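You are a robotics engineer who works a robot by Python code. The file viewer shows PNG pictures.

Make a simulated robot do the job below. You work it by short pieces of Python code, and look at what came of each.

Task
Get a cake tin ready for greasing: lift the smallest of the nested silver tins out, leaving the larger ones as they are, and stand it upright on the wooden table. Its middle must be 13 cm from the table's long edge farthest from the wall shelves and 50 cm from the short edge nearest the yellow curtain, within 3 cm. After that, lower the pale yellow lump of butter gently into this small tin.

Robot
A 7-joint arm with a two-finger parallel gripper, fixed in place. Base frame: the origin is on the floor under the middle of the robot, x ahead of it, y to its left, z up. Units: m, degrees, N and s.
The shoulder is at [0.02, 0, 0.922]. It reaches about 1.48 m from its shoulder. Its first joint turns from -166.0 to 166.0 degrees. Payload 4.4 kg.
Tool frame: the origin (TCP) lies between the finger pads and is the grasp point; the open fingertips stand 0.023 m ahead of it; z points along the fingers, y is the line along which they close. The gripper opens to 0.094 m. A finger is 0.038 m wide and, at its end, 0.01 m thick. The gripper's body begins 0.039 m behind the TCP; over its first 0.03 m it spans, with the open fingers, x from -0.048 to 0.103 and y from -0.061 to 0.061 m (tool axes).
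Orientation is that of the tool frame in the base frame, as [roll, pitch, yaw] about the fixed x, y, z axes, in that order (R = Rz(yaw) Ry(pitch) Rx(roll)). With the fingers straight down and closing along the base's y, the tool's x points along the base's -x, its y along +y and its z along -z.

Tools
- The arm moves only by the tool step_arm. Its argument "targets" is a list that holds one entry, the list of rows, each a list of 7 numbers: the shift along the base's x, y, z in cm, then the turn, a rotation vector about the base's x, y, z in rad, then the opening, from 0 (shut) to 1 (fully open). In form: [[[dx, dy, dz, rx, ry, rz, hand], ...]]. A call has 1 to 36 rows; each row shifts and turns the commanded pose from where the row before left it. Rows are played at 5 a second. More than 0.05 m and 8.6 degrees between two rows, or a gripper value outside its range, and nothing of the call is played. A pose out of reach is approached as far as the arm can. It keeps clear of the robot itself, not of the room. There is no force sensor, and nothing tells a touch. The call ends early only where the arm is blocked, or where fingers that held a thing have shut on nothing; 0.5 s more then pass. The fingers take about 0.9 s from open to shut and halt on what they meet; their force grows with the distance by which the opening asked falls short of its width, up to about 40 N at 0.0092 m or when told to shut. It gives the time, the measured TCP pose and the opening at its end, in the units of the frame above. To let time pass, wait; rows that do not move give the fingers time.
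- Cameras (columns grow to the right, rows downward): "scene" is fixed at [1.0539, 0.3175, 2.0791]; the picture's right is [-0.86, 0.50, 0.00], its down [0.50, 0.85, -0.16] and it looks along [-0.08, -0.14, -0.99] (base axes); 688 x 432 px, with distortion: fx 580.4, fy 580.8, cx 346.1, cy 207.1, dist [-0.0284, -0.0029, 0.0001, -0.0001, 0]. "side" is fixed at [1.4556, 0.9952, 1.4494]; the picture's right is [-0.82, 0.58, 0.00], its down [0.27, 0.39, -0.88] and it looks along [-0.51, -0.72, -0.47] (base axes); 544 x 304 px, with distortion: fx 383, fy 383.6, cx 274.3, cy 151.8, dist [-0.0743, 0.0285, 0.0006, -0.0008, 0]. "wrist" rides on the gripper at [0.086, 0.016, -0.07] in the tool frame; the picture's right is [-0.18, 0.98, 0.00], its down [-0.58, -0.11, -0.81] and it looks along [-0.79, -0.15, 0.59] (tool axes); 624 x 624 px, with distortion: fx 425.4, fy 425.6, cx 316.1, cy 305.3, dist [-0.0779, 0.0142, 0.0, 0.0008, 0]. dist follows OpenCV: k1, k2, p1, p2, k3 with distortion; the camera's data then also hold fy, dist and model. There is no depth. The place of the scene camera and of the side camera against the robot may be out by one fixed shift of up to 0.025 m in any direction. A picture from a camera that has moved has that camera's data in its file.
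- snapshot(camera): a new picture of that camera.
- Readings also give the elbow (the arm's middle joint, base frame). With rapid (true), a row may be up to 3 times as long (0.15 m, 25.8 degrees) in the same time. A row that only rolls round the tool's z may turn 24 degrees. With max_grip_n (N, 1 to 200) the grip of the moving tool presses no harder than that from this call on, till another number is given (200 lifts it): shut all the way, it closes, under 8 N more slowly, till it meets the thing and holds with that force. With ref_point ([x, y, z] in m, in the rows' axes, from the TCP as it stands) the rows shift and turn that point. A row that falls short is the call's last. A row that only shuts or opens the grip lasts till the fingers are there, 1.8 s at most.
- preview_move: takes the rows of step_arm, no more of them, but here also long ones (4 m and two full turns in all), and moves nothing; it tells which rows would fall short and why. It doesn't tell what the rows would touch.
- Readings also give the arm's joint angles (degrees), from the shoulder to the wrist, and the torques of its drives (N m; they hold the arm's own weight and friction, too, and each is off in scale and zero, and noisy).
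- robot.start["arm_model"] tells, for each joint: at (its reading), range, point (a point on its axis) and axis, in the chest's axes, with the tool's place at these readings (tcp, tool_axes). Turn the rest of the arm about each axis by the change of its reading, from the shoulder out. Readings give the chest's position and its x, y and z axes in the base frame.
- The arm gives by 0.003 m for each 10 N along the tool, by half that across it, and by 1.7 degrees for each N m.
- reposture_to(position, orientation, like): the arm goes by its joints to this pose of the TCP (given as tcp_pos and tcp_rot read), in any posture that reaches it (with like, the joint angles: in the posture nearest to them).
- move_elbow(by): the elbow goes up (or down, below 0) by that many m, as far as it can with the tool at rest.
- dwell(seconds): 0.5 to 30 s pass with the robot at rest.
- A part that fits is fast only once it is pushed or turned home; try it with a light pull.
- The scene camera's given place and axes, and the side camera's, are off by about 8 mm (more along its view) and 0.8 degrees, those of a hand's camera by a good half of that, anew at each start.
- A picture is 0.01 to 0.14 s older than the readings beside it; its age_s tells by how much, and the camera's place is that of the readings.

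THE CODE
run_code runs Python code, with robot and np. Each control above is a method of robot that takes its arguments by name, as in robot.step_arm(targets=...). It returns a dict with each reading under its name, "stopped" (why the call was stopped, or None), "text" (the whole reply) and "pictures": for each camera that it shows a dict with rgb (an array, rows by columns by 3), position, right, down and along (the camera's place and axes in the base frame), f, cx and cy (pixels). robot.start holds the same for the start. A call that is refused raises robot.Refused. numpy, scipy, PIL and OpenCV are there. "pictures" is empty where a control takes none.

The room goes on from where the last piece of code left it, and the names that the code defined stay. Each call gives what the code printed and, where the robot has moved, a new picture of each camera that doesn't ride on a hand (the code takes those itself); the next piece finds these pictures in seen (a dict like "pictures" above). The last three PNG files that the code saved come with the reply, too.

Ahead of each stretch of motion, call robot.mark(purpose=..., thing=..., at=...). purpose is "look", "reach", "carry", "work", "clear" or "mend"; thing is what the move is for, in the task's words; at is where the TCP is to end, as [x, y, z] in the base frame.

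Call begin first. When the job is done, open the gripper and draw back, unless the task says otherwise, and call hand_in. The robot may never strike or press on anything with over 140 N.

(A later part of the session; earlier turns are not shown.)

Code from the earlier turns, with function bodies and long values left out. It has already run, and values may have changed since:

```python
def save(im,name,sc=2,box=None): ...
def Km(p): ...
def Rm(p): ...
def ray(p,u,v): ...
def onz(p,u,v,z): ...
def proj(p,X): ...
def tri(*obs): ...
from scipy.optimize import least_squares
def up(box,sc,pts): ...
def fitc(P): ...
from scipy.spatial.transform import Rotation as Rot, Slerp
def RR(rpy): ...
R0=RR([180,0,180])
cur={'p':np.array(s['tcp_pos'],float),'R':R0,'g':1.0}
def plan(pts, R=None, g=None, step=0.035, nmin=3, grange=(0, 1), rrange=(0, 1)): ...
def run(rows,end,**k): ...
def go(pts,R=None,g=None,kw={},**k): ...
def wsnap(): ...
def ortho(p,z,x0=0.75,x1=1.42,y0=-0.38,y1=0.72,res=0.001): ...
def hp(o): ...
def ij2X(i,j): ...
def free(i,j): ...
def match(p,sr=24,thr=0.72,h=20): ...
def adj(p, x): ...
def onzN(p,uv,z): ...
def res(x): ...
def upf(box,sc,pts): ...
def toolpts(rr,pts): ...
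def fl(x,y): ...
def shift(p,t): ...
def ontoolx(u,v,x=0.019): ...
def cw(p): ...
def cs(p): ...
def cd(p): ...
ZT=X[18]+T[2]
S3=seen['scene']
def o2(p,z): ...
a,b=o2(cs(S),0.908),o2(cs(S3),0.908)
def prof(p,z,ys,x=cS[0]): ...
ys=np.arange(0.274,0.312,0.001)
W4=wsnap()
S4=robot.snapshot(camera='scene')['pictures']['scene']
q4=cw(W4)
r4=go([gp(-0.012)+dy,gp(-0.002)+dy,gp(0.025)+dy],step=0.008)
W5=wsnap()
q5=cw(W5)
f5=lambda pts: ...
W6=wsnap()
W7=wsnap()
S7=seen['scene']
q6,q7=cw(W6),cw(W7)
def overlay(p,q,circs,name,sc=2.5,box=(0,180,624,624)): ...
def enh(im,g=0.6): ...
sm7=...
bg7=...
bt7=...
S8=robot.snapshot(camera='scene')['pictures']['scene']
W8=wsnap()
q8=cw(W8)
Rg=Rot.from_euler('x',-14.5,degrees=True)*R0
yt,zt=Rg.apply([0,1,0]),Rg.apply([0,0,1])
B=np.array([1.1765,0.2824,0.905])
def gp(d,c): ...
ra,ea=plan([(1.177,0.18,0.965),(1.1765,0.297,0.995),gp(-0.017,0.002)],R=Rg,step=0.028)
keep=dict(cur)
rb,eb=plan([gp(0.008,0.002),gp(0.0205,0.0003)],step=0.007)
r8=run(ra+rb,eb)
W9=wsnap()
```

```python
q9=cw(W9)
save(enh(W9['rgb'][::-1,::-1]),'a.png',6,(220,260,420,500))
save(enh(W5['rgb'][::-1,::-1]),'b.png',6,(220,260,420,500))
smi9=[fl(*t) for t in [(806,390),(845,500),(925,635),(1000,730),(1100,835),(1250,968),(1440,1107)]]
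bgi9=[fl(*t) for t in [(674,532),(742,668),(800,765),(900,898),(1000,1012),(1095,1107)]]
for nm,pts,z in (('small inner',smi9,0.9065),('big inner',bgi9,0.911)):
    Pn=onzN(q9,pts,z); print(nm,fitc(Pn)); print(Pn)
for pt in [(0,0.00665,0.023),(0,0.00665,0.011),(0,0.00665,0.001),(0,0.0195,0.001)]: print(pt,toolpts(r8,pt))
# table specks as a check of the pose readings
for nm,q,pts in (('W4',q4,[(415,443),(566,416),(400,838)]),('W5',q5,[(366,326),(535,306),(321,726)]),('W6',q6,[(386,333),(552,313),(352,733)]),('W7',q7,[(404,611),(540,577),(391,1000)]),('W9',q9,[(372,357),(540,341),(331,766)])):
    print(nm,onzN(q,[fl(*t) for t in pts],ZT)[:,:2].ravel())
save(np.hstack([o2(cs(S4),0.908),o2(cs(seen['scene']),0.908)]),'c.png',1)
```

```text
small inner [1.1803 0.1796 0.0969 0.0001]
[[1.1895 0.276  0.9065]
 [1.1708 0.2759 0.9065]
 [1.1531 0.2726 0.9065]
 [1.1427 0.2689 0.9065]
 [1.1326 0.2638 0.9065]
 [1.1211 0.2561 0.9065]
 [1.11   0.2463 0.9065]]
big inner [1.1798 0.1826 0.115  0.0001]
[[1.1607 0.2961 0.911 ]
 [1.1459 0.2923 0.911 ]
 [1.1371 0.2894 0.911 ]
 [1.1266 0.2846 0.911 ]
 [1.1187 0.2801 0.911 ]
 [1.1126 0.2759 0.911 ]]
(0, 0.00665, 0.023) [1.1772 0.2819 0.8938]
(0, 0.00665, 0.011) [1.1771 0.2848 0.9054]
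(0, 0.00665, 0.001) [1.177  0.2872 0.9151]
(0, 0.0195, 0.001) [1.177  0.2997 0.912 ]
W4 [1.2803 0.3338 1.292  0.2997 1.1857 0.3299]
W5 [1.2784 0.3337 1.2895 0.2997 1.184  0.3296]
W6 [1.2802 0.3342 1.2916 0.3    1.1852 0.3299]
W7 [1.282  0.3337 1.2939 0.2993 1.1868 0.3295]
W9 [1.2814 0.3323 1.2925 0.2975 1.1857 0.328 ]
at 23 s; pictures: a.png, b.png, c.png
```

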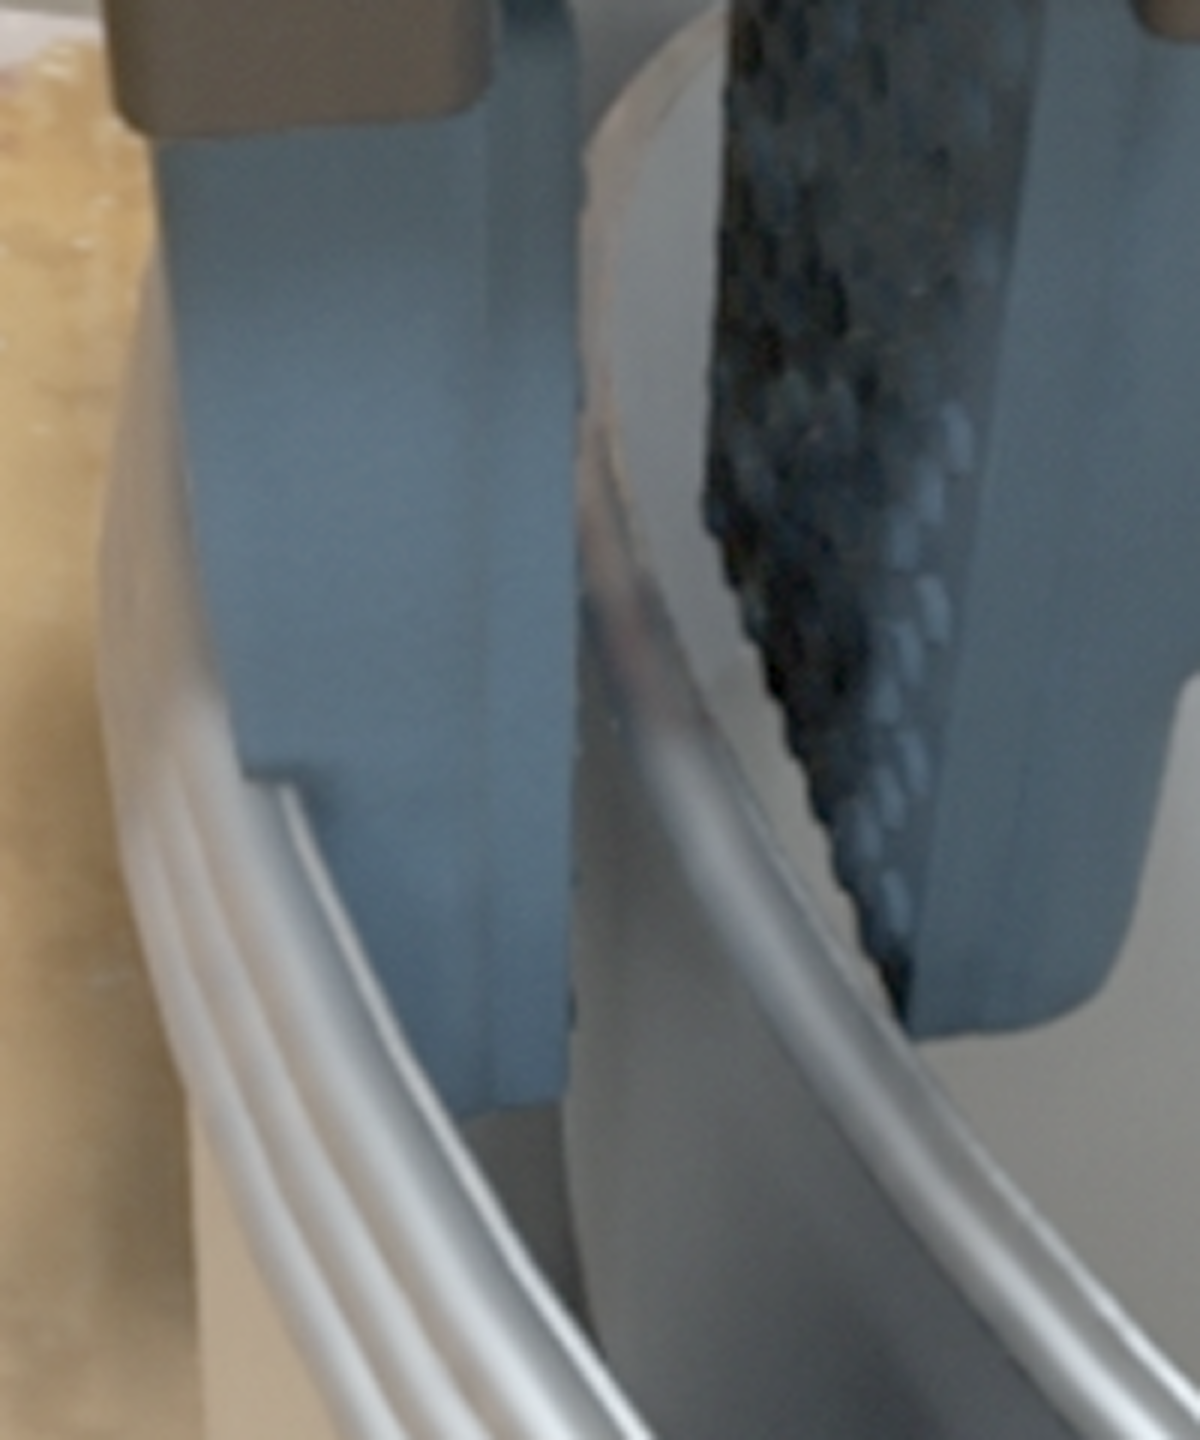

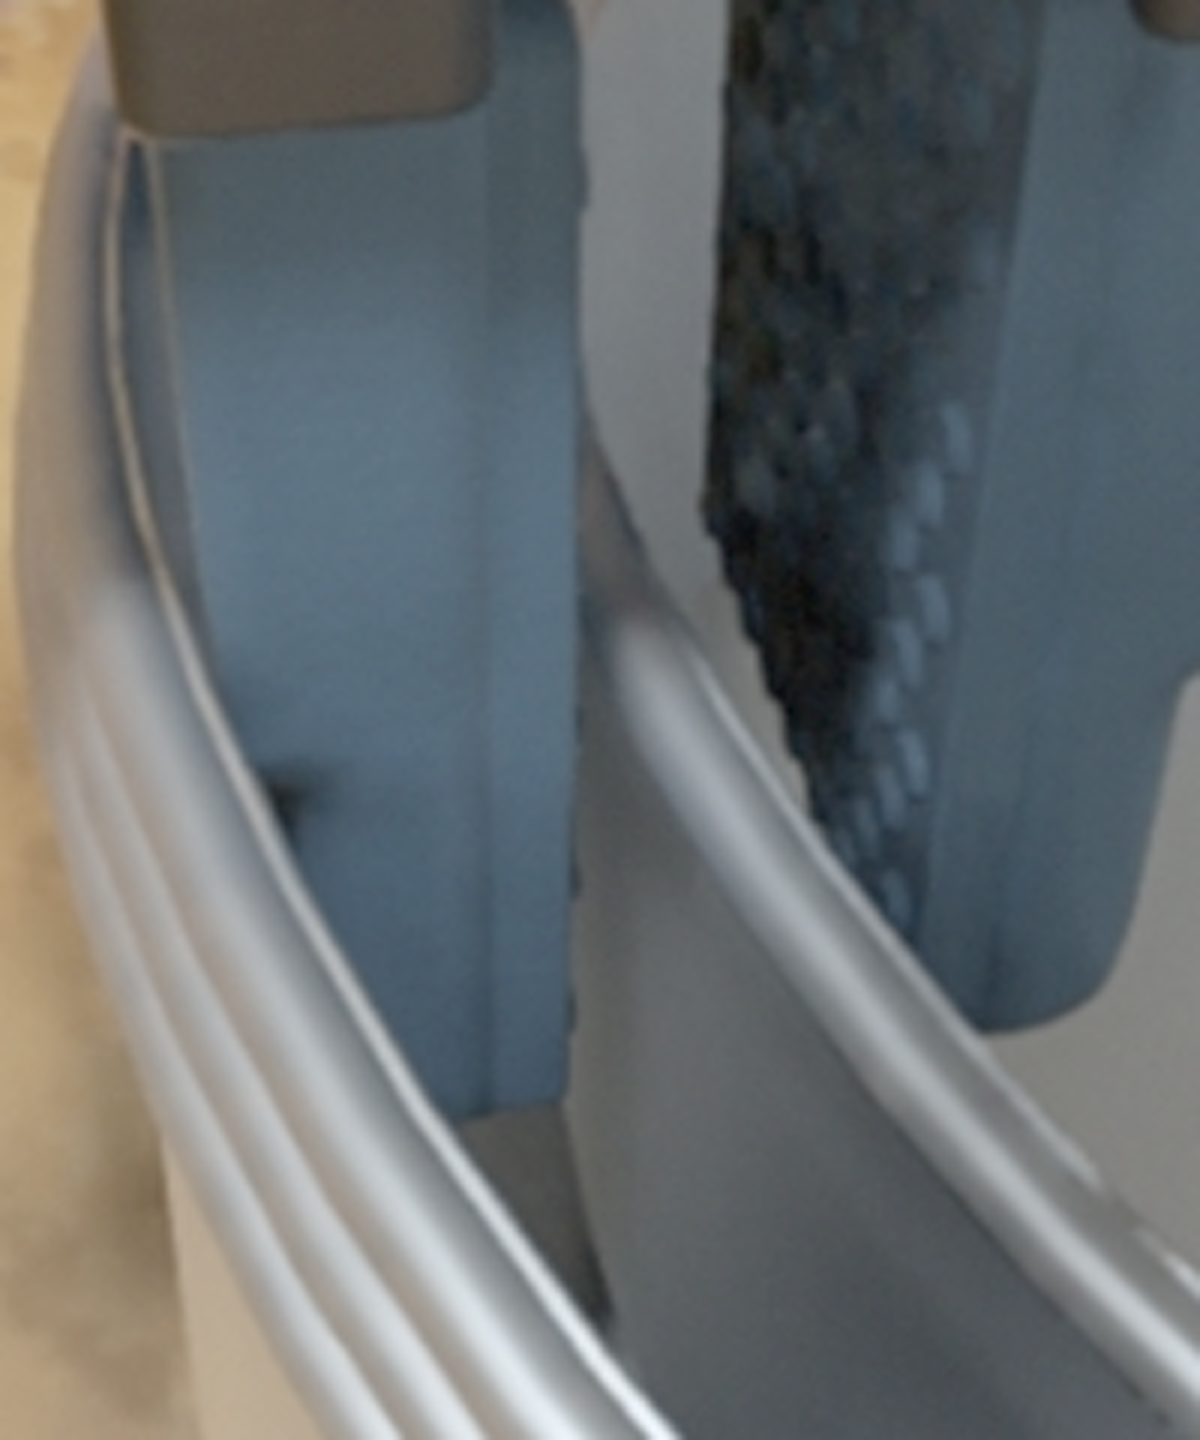

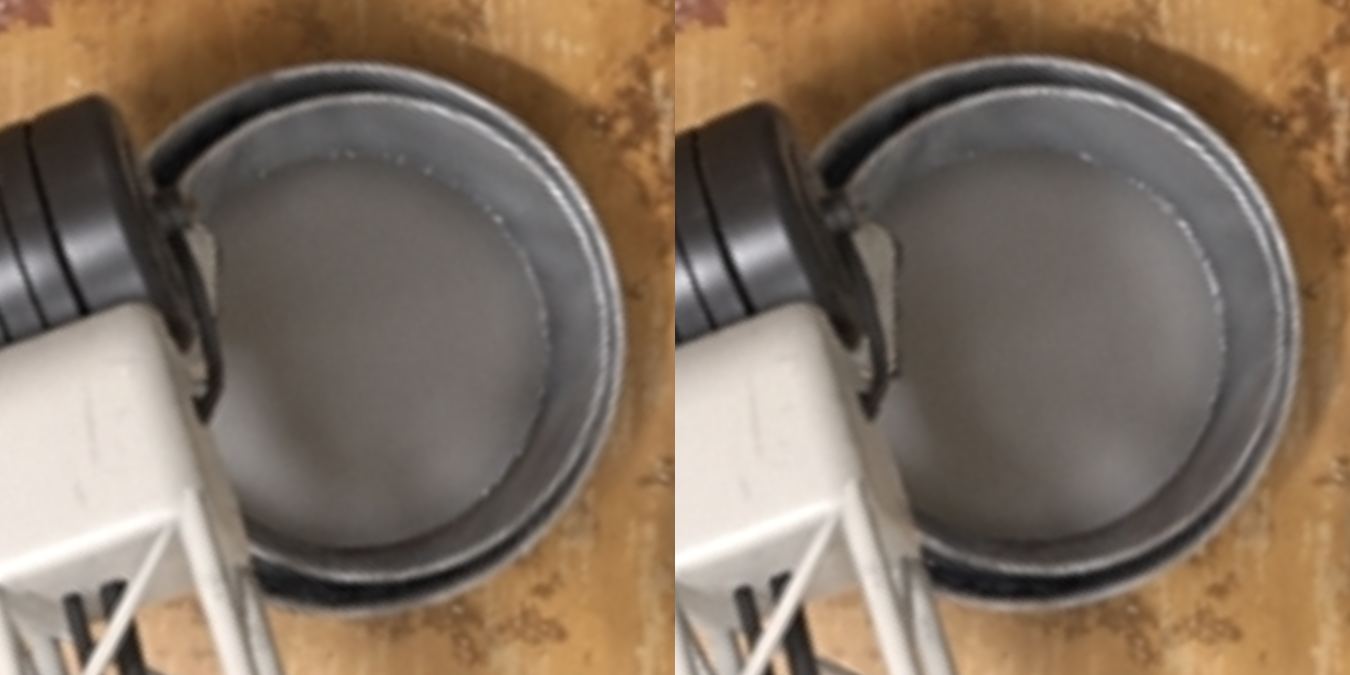

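```python
B=np.array([1.178,0.2806,0.905])
def gp(d,c): return B+yt*(c-0.00665)+zt*(d-0.023)
def way(pts,gs=None,Rs=None,**k):
    rows=[];p=cur['p'];R=cur['R'];g=cur['g']
    for i,q in enumerate(pts):
        q=np.array(q,float); Rn=R if Rs is None else Rs[i]; g=g if gs is None else gs[i]
        rows.append([*map(float,(q-p)*100),*map(float,(Rn*R.inv()).as_rotvec()),float(g)]); p=q;R=Rn
    return run(rows,{'p':p,'R':R,'g':g},**k)
r9=way([(1.177,0.280,0.915),(1.1775,0.2815,0.9205),(1.178,0.2795,0.921),gp(0.009,-0.0005),gp(0.011,-0.0005),gp(0.0135,-0.0005),gp(0.016,-0.0003),gp(0.018,0)])
W10=wsnap(); save(enh(W10['rgb'][::-1,::-1]),'a.png',6,(220,260,420,500))
```

```text
8 rows; cmd [1.178  0.2754 0.9115] [-165.5    0.   180. ]
clock: 25.1
tcp_pos: [1.1786, 0.277, 0.9173]
tcp_rot: [-165.8, 0.4, -179.9]
finger_gap: 0.0132
joint angles: [-15.5, 53.7, 8.2, 46.6, -14.3, 75.5, 19.6]
joint torques: [4.15, -74.51, -43.92, -13.51, -0.31, -0.03, 0.25]
elbow: [0.5896, 0.1588, 1.24]
joints allow a turn about the tool's z of: [150.0, -190.0]
chest position: [-0.0009, 0.0002, 0.9224]
chest axes: [[1.0, 0.0001, 0.0001], [-0.0001, 1.0, 0.0], [-0.0001, 0.0, 1.0]]
at 25 s; pictures: scene, side, a.png
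```

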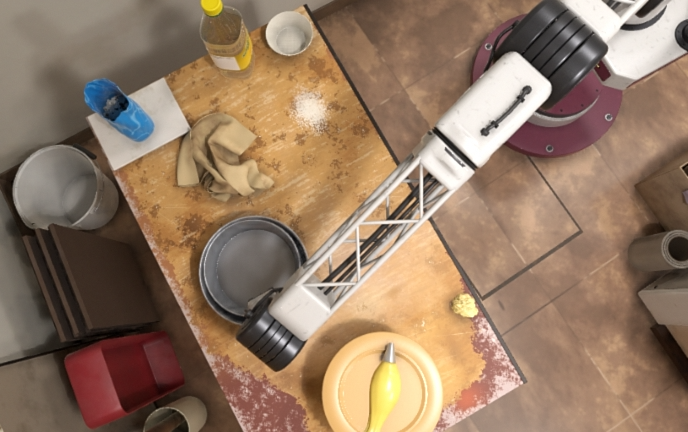

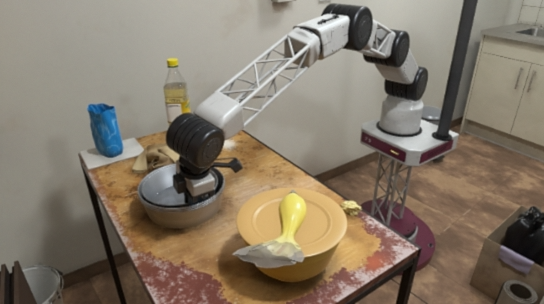

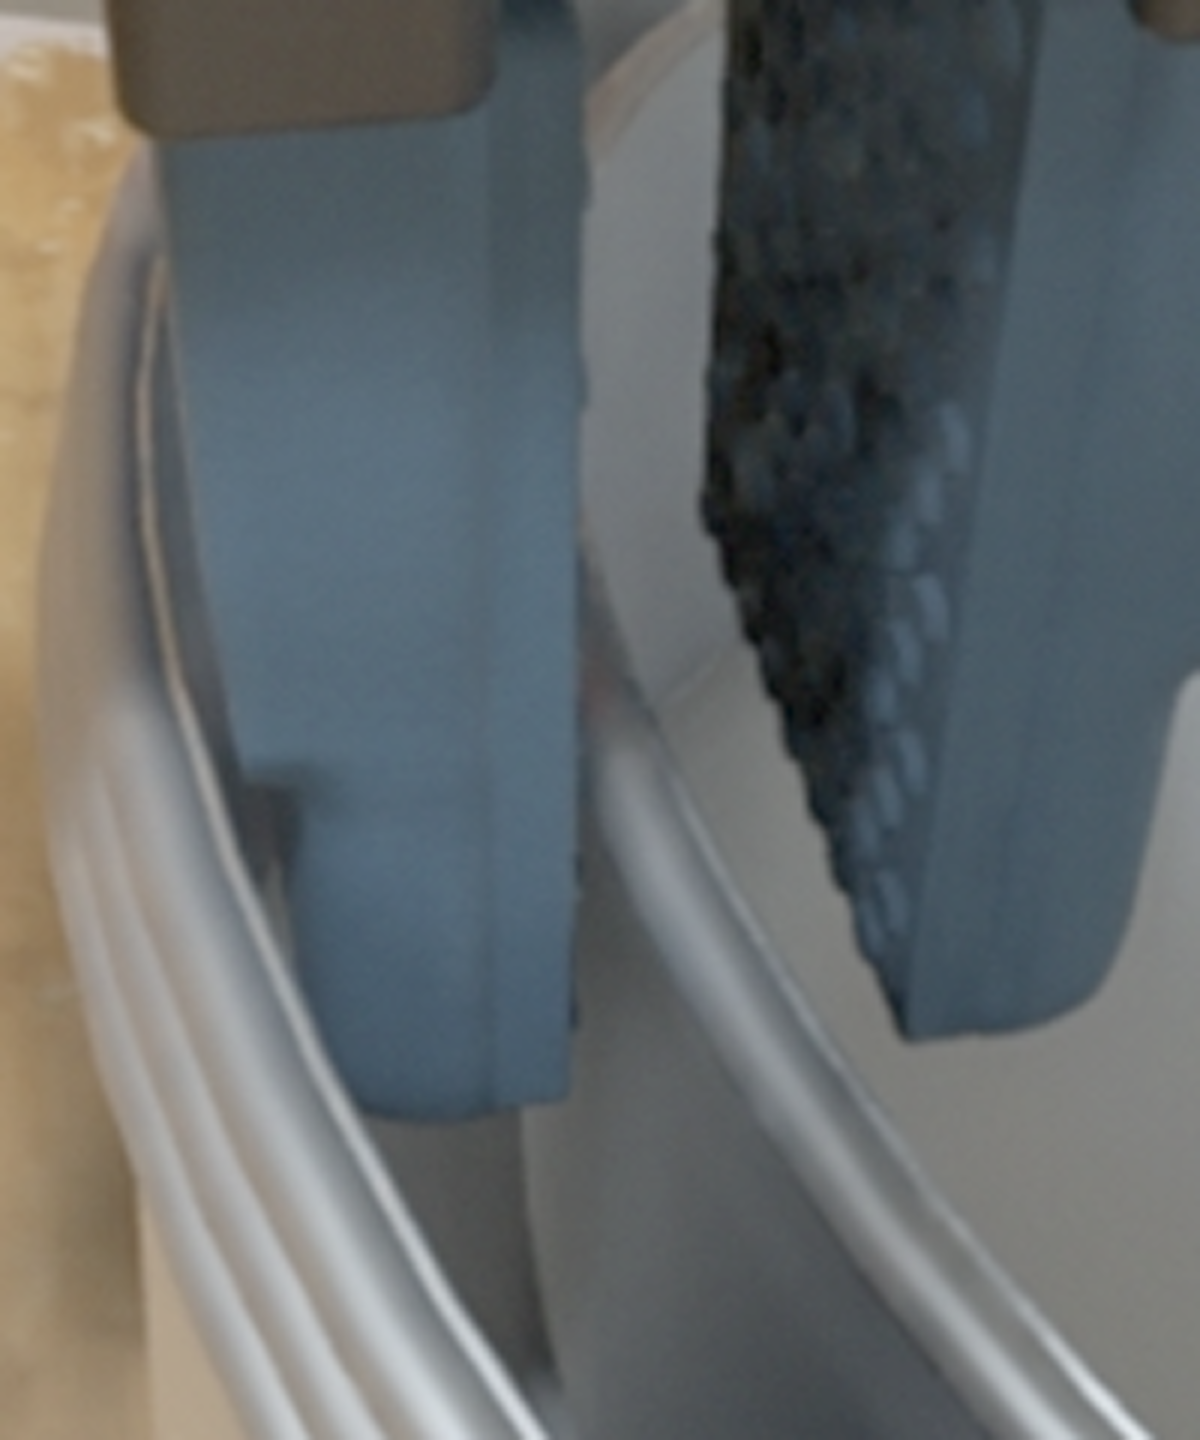

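```python
q10=cw(W10)
f6=lambda pts:upf((220,260),6,pts)
def fitfix(P,r):
    f=least_squares(lambda c:np.hypot(P[:,0]-c[0],P[:,1]-c[1])-r,[1.176,0.19]); return np.r_[f.x,f.x[1]+r,f.fun.std()]
for nm,q,rr,si,bi in (('W10',q10,r9,[(590,555),(640,690),(750,900),(850,1050),(1000,1260),(1152,1435)],[(152,400),(165,600),(240,850),(360,1110),(450,1280),(545,1435)]),
                      ('W9',q9,r8,[(610,400),(660,600),(760,820),(915,1045),(1050,1220),(1198,1392)],[(295,785),(375,990),(450,1120),(550,1290),(652,1435)]),
                      ('W5',q5,r4,[(585,400),(650,575),(800,800),(985,1035),(1100,1170),(1198,1265)],[(120,300),(150,510),(255,785),(400,1050),(550,1270),(680,1435)])):
    A=onzN(q,f6(si),0.906);Bq=onzN(q,f6(bi),0.911)
    print(nm,'small',fitfix(A,0.0946),A[:3,:2].ravel(),'big',fitfix(Bq,0.1072),Bq[:3,:2].ravel())
    pos=np.array(rr['tcp_pos']); Rr=RR(rr['tcp_rot']); ax=Rr.apply([0,0,1]); h=rr['finger_gap']/2
    t=pos+Rr.apply([0,h,0.023]); t2=pos+Rr.apply([0,h+0.013,0.023]); print('   pad at bead',t+ax*(0.905-t[2])/ax[2],'back at big rim',t2+ax*(0.9115-t2[2])/ax[2], 'cam in tool',Rr.inv().apply(q['position']-pos))
save(W10['rgb'][::-1,::-1],'a.png',2.5,(0,180,624,624))
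save(np.hstack([o2(cs(S4),0.908),o2(cs(seen['scene']),0.908)]),'c.png',1)
```

```text
W10 small [1.1801 0.1822 0.2768 0.0002] [1.1824 0.2769 1.1733 0.2766 1.1612 0.2748] big [1.1766 0.1909 0.2981 0.0001] [1.1846 0.2977 1.1713 0.2981 1.1581 0.2965]
   pad at bead [1.1787 0.2807 0.905 ] back at big rim [1.1786 0.2958 0.9115] cam in tool [ 0.0828  0.0219 -0.0657]
W9 small [1.1809 0.1814 0.276  0.0001] [1.195  0.2749 1.1794 0.276  1.1654 0.2749] big [1.1771 0.1902 0.2974 0.0001] [1.1613 0.2961 1.1515 0.2945 1.146  0.2927]
   pad at bead [1.1771 0.2847 0.905 ] back at big rim [1.177  0.2997 0.9115] cam in tool [ 0.0825  0.02   -0.0663]
W5 small [1.1775 0.1847 0.2793 0.0002] [1.1785 0.2791 1.1667 0.2789 1.1541 0.2761] big [1.1741 0.193  0.3002 0.0001] [1.1768 0.3001 1.1635 0.2998 1.1497 0.2974]
   pad at bead [1.1747 0.2816 0.905 ] back at big rim [1.1747 0.2963 0.9115] cam in tool [ 0.0829  0.0228 -0.066 ]
at 25 s; pictures: a.png, c.png
```

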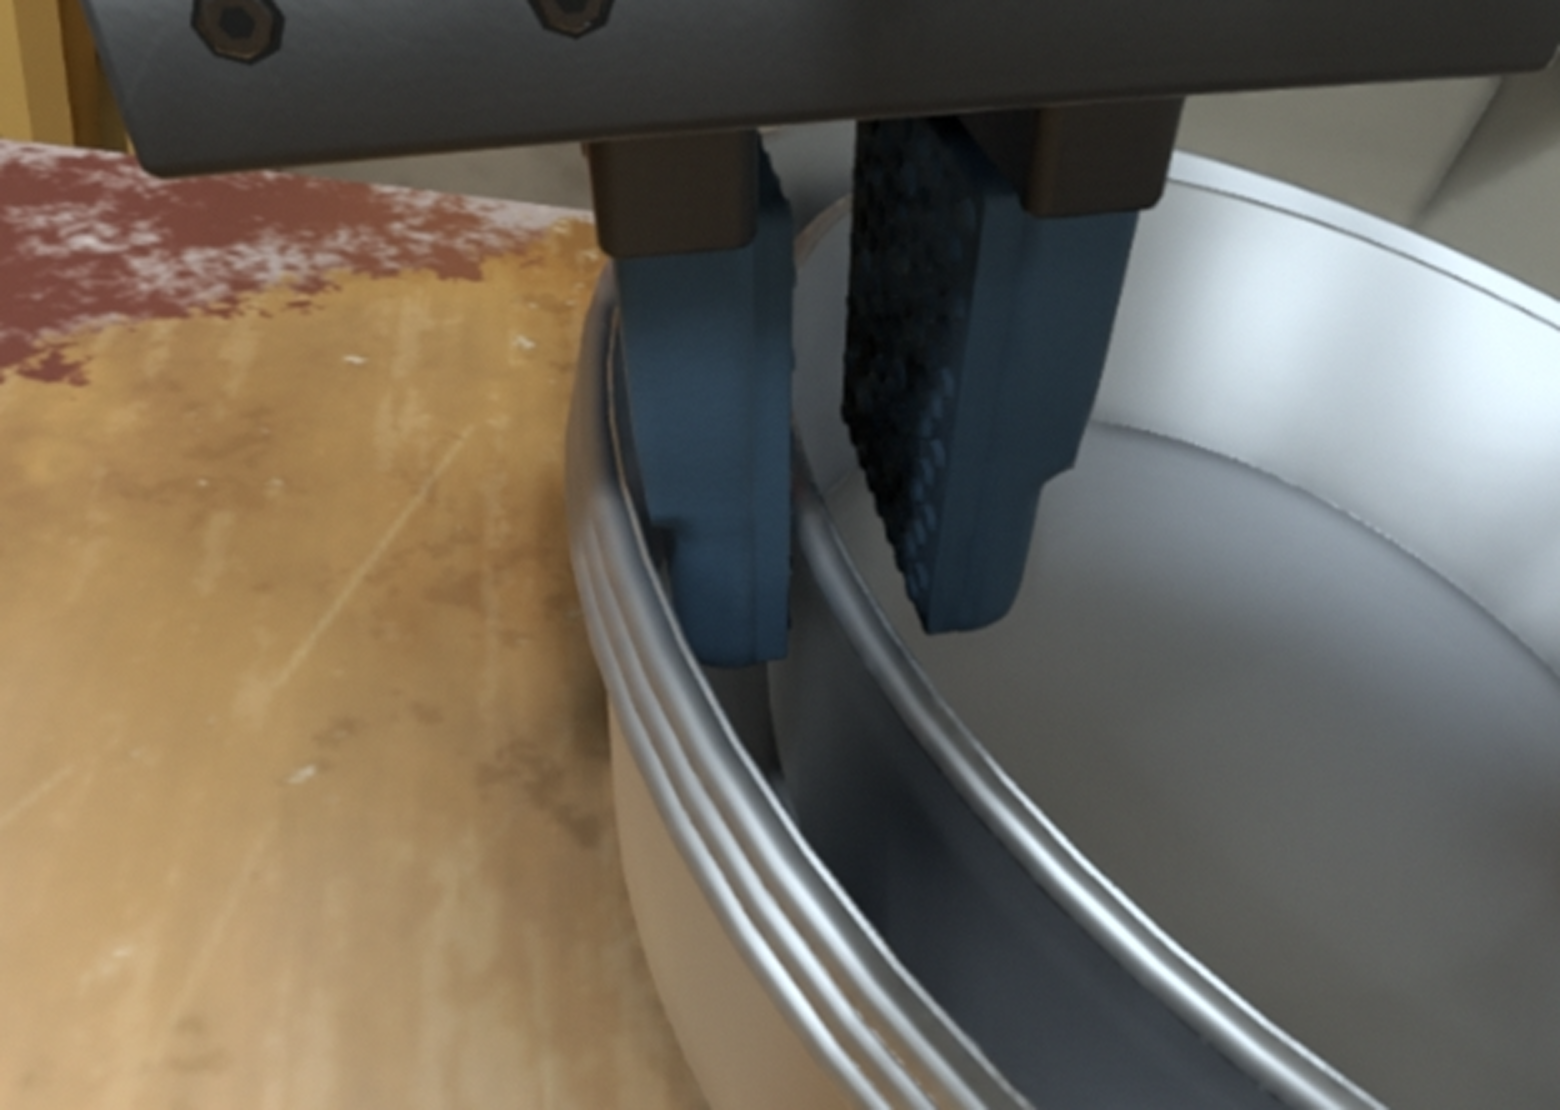

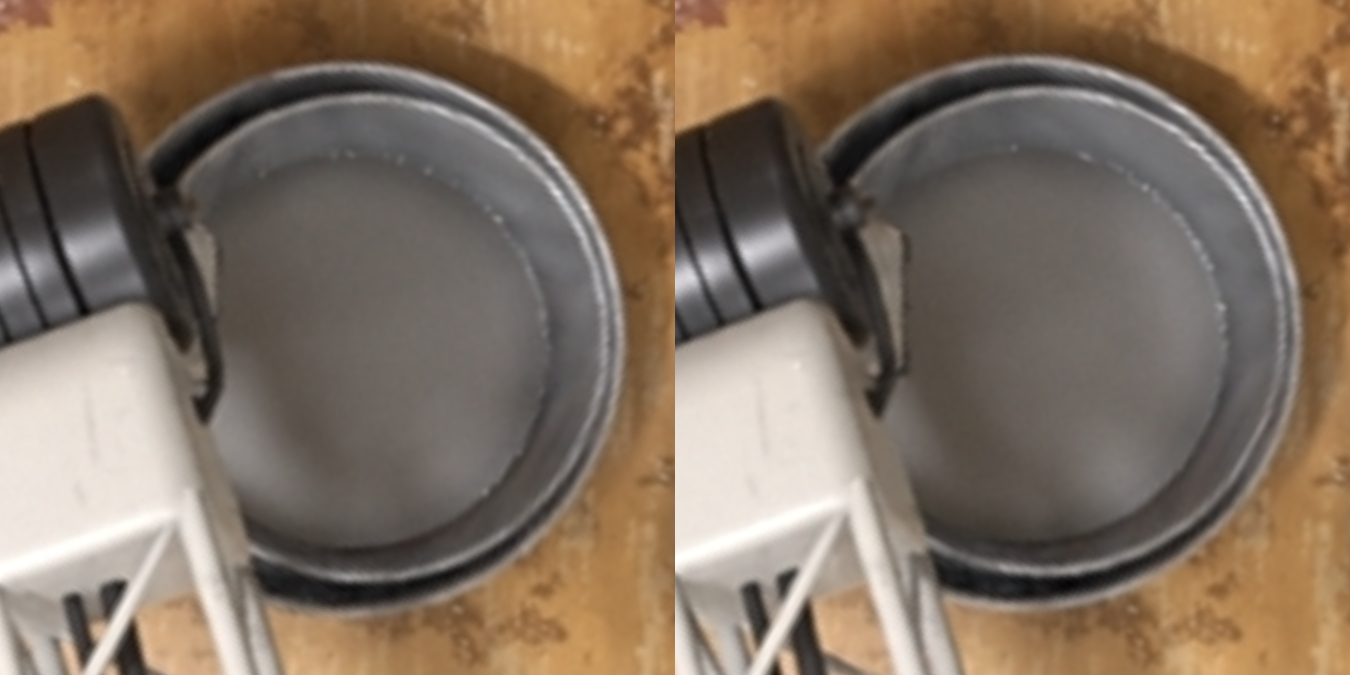

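```python
B=np.array([1.177,0.2782,0.905])
r10=way([(1.178,0.2768,0.917),(1.1775,0.2772,0.9205),gp(0.008,0),gp(0.009,0),gp(0.011,-0.0003),gp(0.013,-0.0006),gp(0.0155,-0.0006),gp(0.018,-0.0004)])
W11=wsnap(); save(enh(W11['rgb'][::-1,::-1]),'a.png',6,(220,260,420,500))
```

```text
8 rows; cmd [1.177  0.2726 0.9116] [-165.5    0.   180. ]
clock: 26.8
tcp_pos: [1.1784, 0.2742, 0.9176]
tcp_rot: [-165.6, 0.3, 180.0]
finger_gap: 0.0132
joint angles: [-15.4, 53.5, 8.3, 46.8, -14.4, 75.5, 19.5]
joint torques: [4.05, -76.97, -45.28, -15.22, -0.42, -0.07, 0.28]
elbow: [0.5921, 0.1578, 1.2399]
joints allow a turn about the tool's z of: [150.0, -190.0]
chest position: [-0.0009, 0.0002, 0.9224]
chest axes: [[1.0, 0.0001, 0.0001], [-0.0001, 1.0, 0.0], [-0.0001, 0.0, 1.0]]
at 27 s; pictures: scene, side, a.png
```

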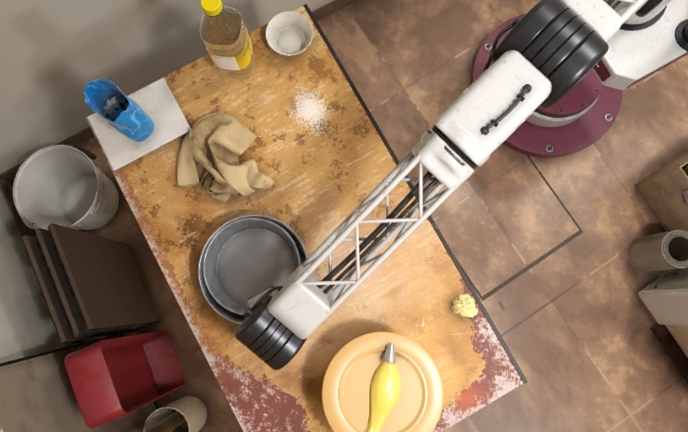

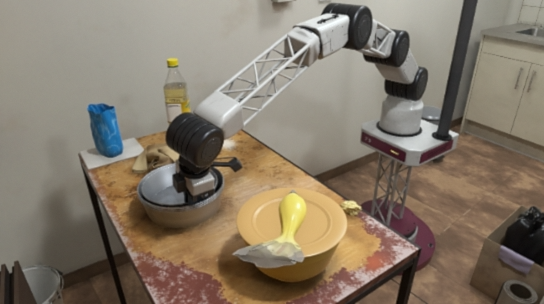

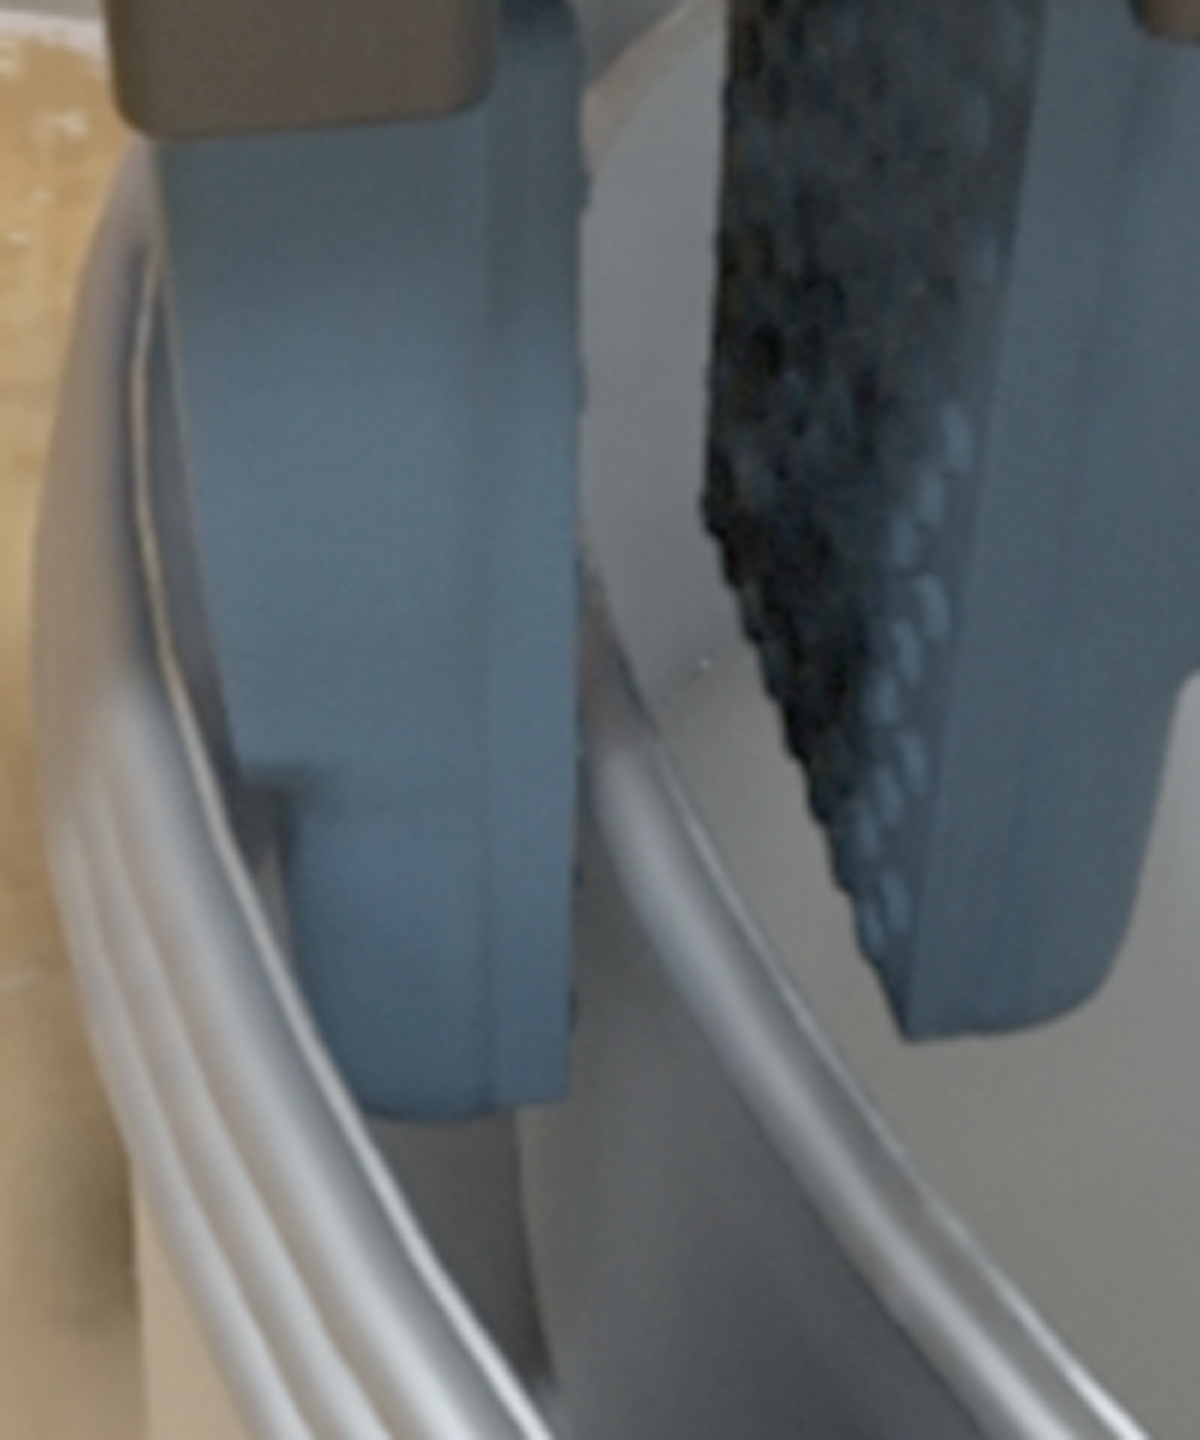

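```python
B=np.array([1.177,0.2773,0.905])
def Rx(a): return Rot.from_euler('x',-a,degrees=True)*R0
def gq(d,a,c=0): return B+Rx(a).apply([0,c-0.0066,d-0.023])
seq=[(0.012,14.5),(0.008,14),(0.008,12.5),(0.008,11.3),(0.010,11.3),(0.0125,11.3),(0.015,11.6),(0.0175,12),(0.019,12)]
r11=way([gq(*t) for t in seq],Rs=[Rx(t[1]) for t in seq])
W12=wsnap(); save(enh(W12['rgb'][::-1,::-1]),'a.png',6,(220,260,420,500))
```

```text
9 rows; cmd [1.177  0.2717 0.9103] [-168.    0.  180.]
clock: 29.1
tcp_pos: [1.1777, 0.2716, 0.9122]
tcp_rot: [-168.3, 0.1, 179.8]
finger_gap: 0.0131
joint angles: [-14.9, 53.1, 8.7, 47.3, -11.7, 74.3, 18.7]
joint torques: [0.5, -80.82, -48.8, -16.78, -0.12, -0.06, 0.11]
elbow: [0.5915, 0.1501, 1.2428]
joints allow a turn about the tool's z of: [150.0, -190.0]
chest position: [-0.0008, 0.0002, 0.9224]
chest axes: [[1.0, -0.0001, 0.0001], [0.0001, 1.0, 0.0], [-0.0001, 0.0, 1.0]]
at 29 s; pictures: scene, side, a.png
```

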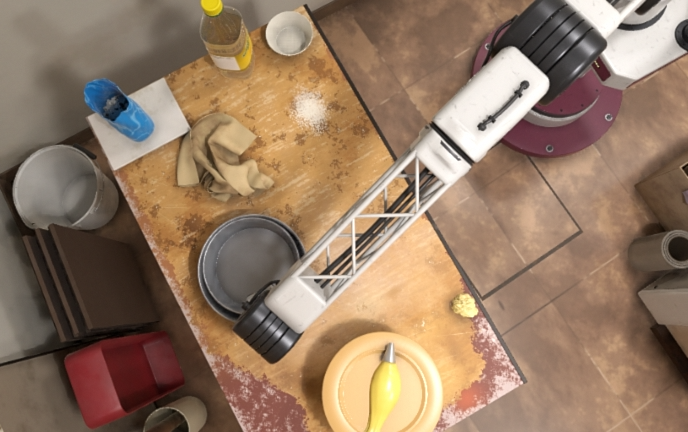

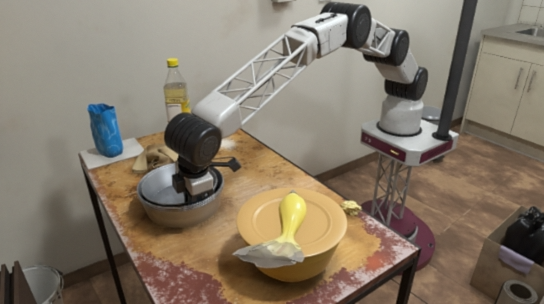

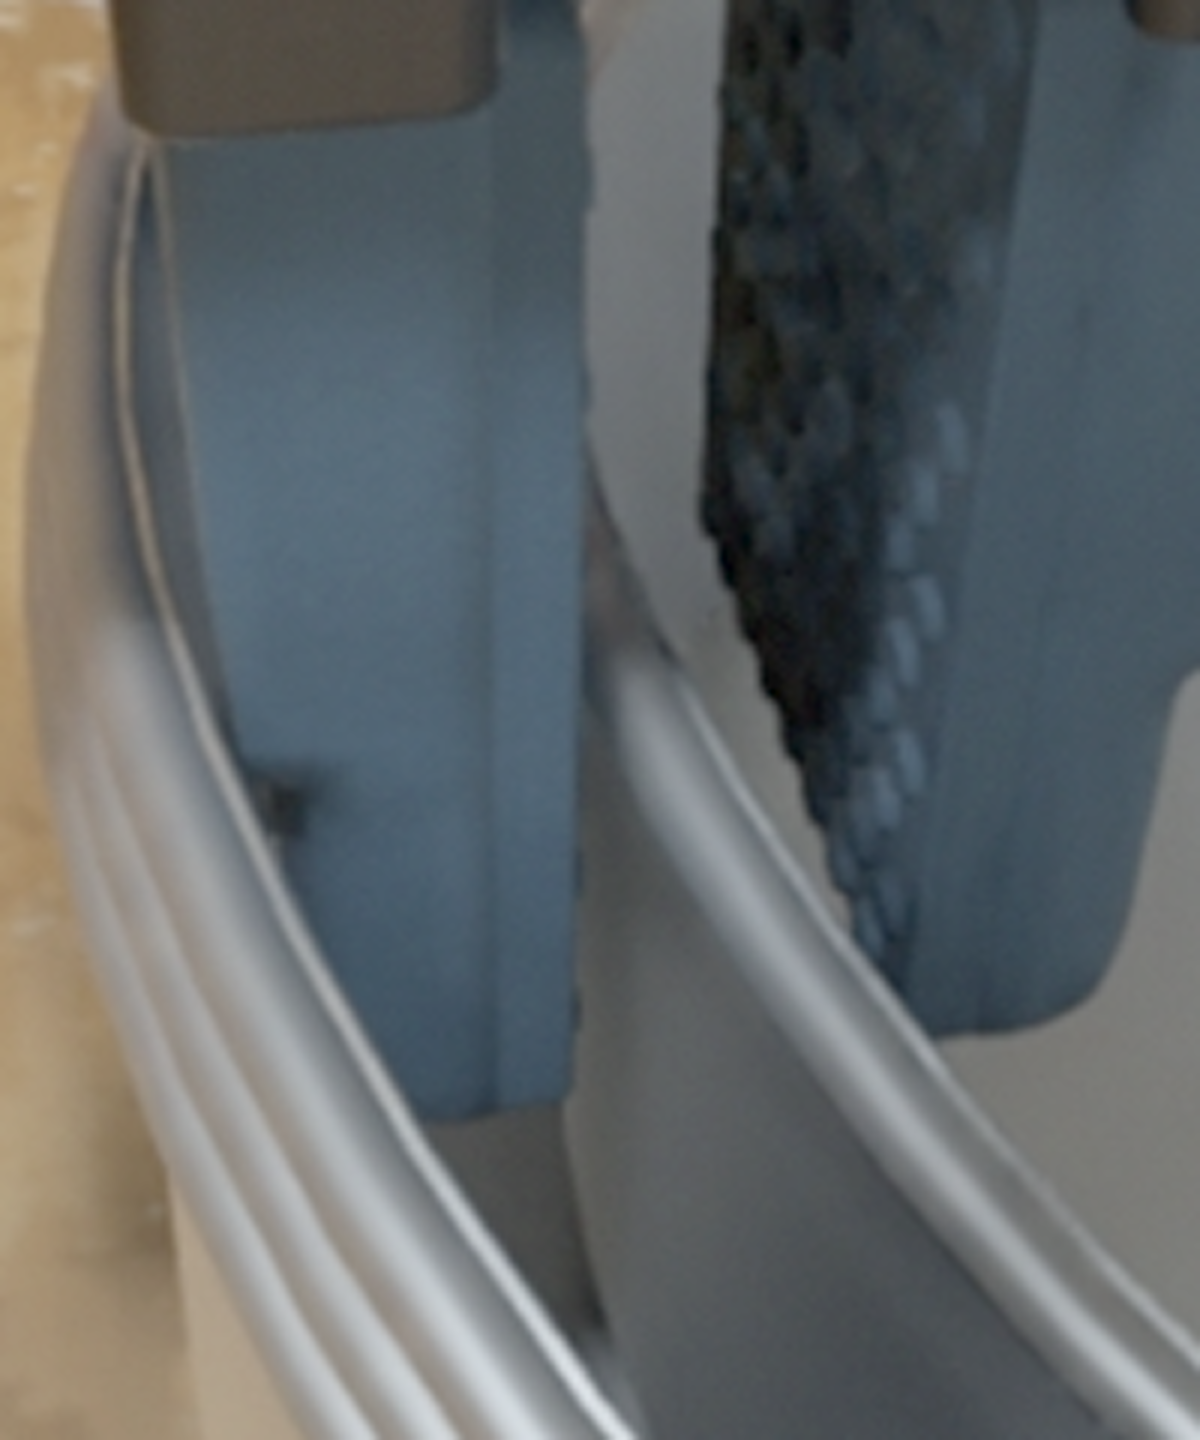

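```python
q12=cw(W12)
def crop(p,x0): return enh(p['rgb'][::-1,::-1][260:500,x0:x0+130])
save(np.hstack([crop(W5,215),crop(W6,215+18),crop(W12,215)]),'a.png',4)
def crop2(p,x0): return enh(p['rgb'][::-1,::-1][440:624,x0:x0+260])
save(np.hstack([crop2(W5,230),crop2(W6,245)]),'b.png',3)
```

```text
at 29 s; pictures: a.png, b.png
```

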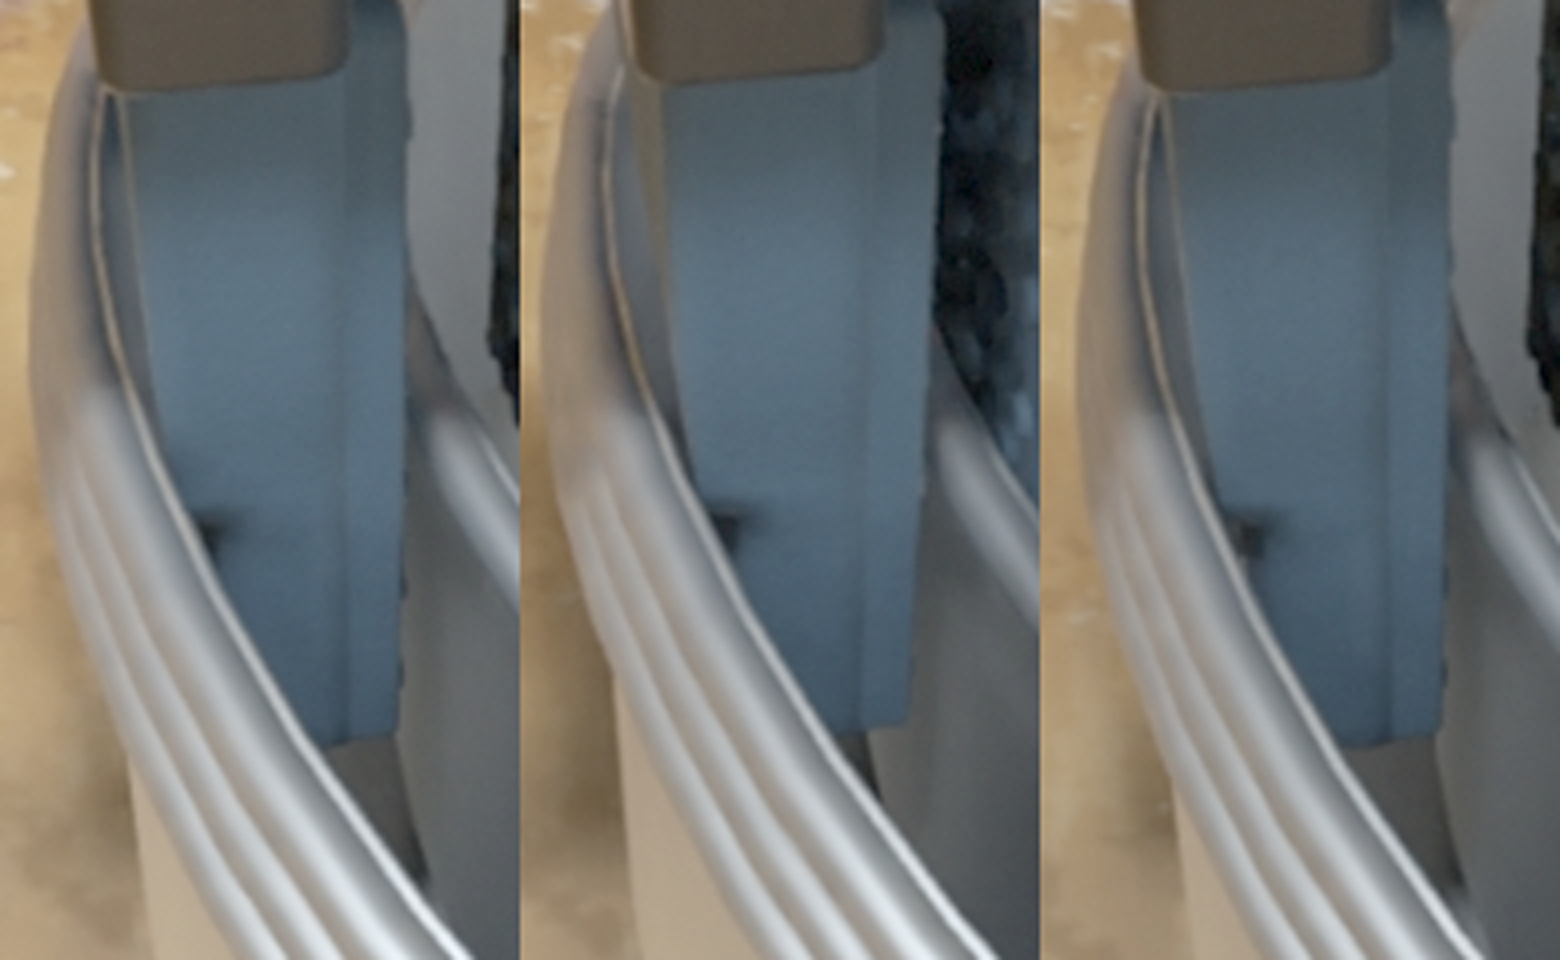

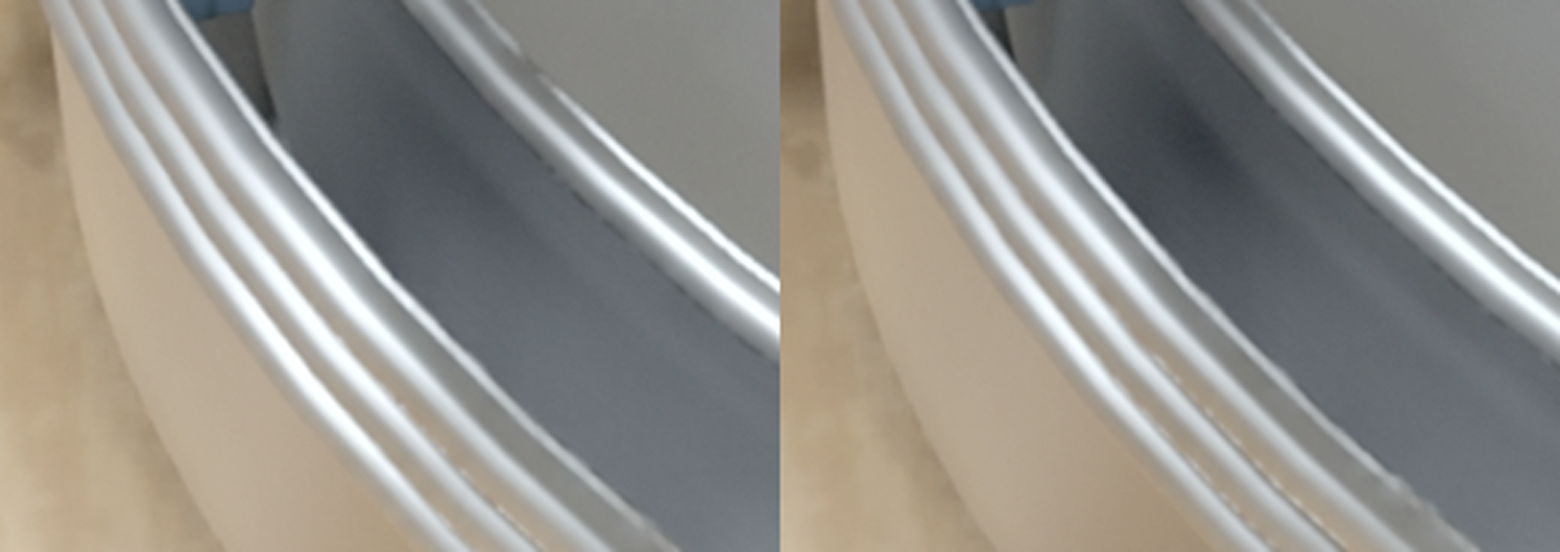

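```python
B=np.array([1.177,0.2770,0.905])
seq=[(0.0175,11),(0.017,9.5),(0.017,8),(0.0175,6.8),(0.0185,6.5),(0.019,6.5)]
r12=way([gq(*t) for t in seq],Rs=[Rx(t[1]) for t in seq])
W13=wsnap(); save(enh(W13['rgb'][::-1,::-1]),'a.png',6,(220,260,420,500))
```

```text
6 rows; cmd [1.177  0.2709 0.9097] [-173.5    0.   180. ]
clock: 30.4
tcp_pos: [1.1765, 0.271, 0.9082]
tcp_rot: [-173.5, -0.2, -179.9]
finger_gap: 0.0131
joint angles: [-14.2, 52.5, 9.1, 48.0, -6.6, 72.2, 16.2]
joint torques: [-1.19, -86.72, -53.71, -19.17, 0.1, 0.0, 0.18]
elbow: [0.5898, 0.1433, 1.245]
joints allow a turn about the tool's z of: [150.0, -180.0]
chest position: [-0.0008, 0.0002, 0.9224]
chest axes: [[1.0, 0.0, 0.0], [0.0, 1.0, 0.0], [0.0, 0.0, 1.0]]
at 30 s; pictures: scene, side, a.png
```

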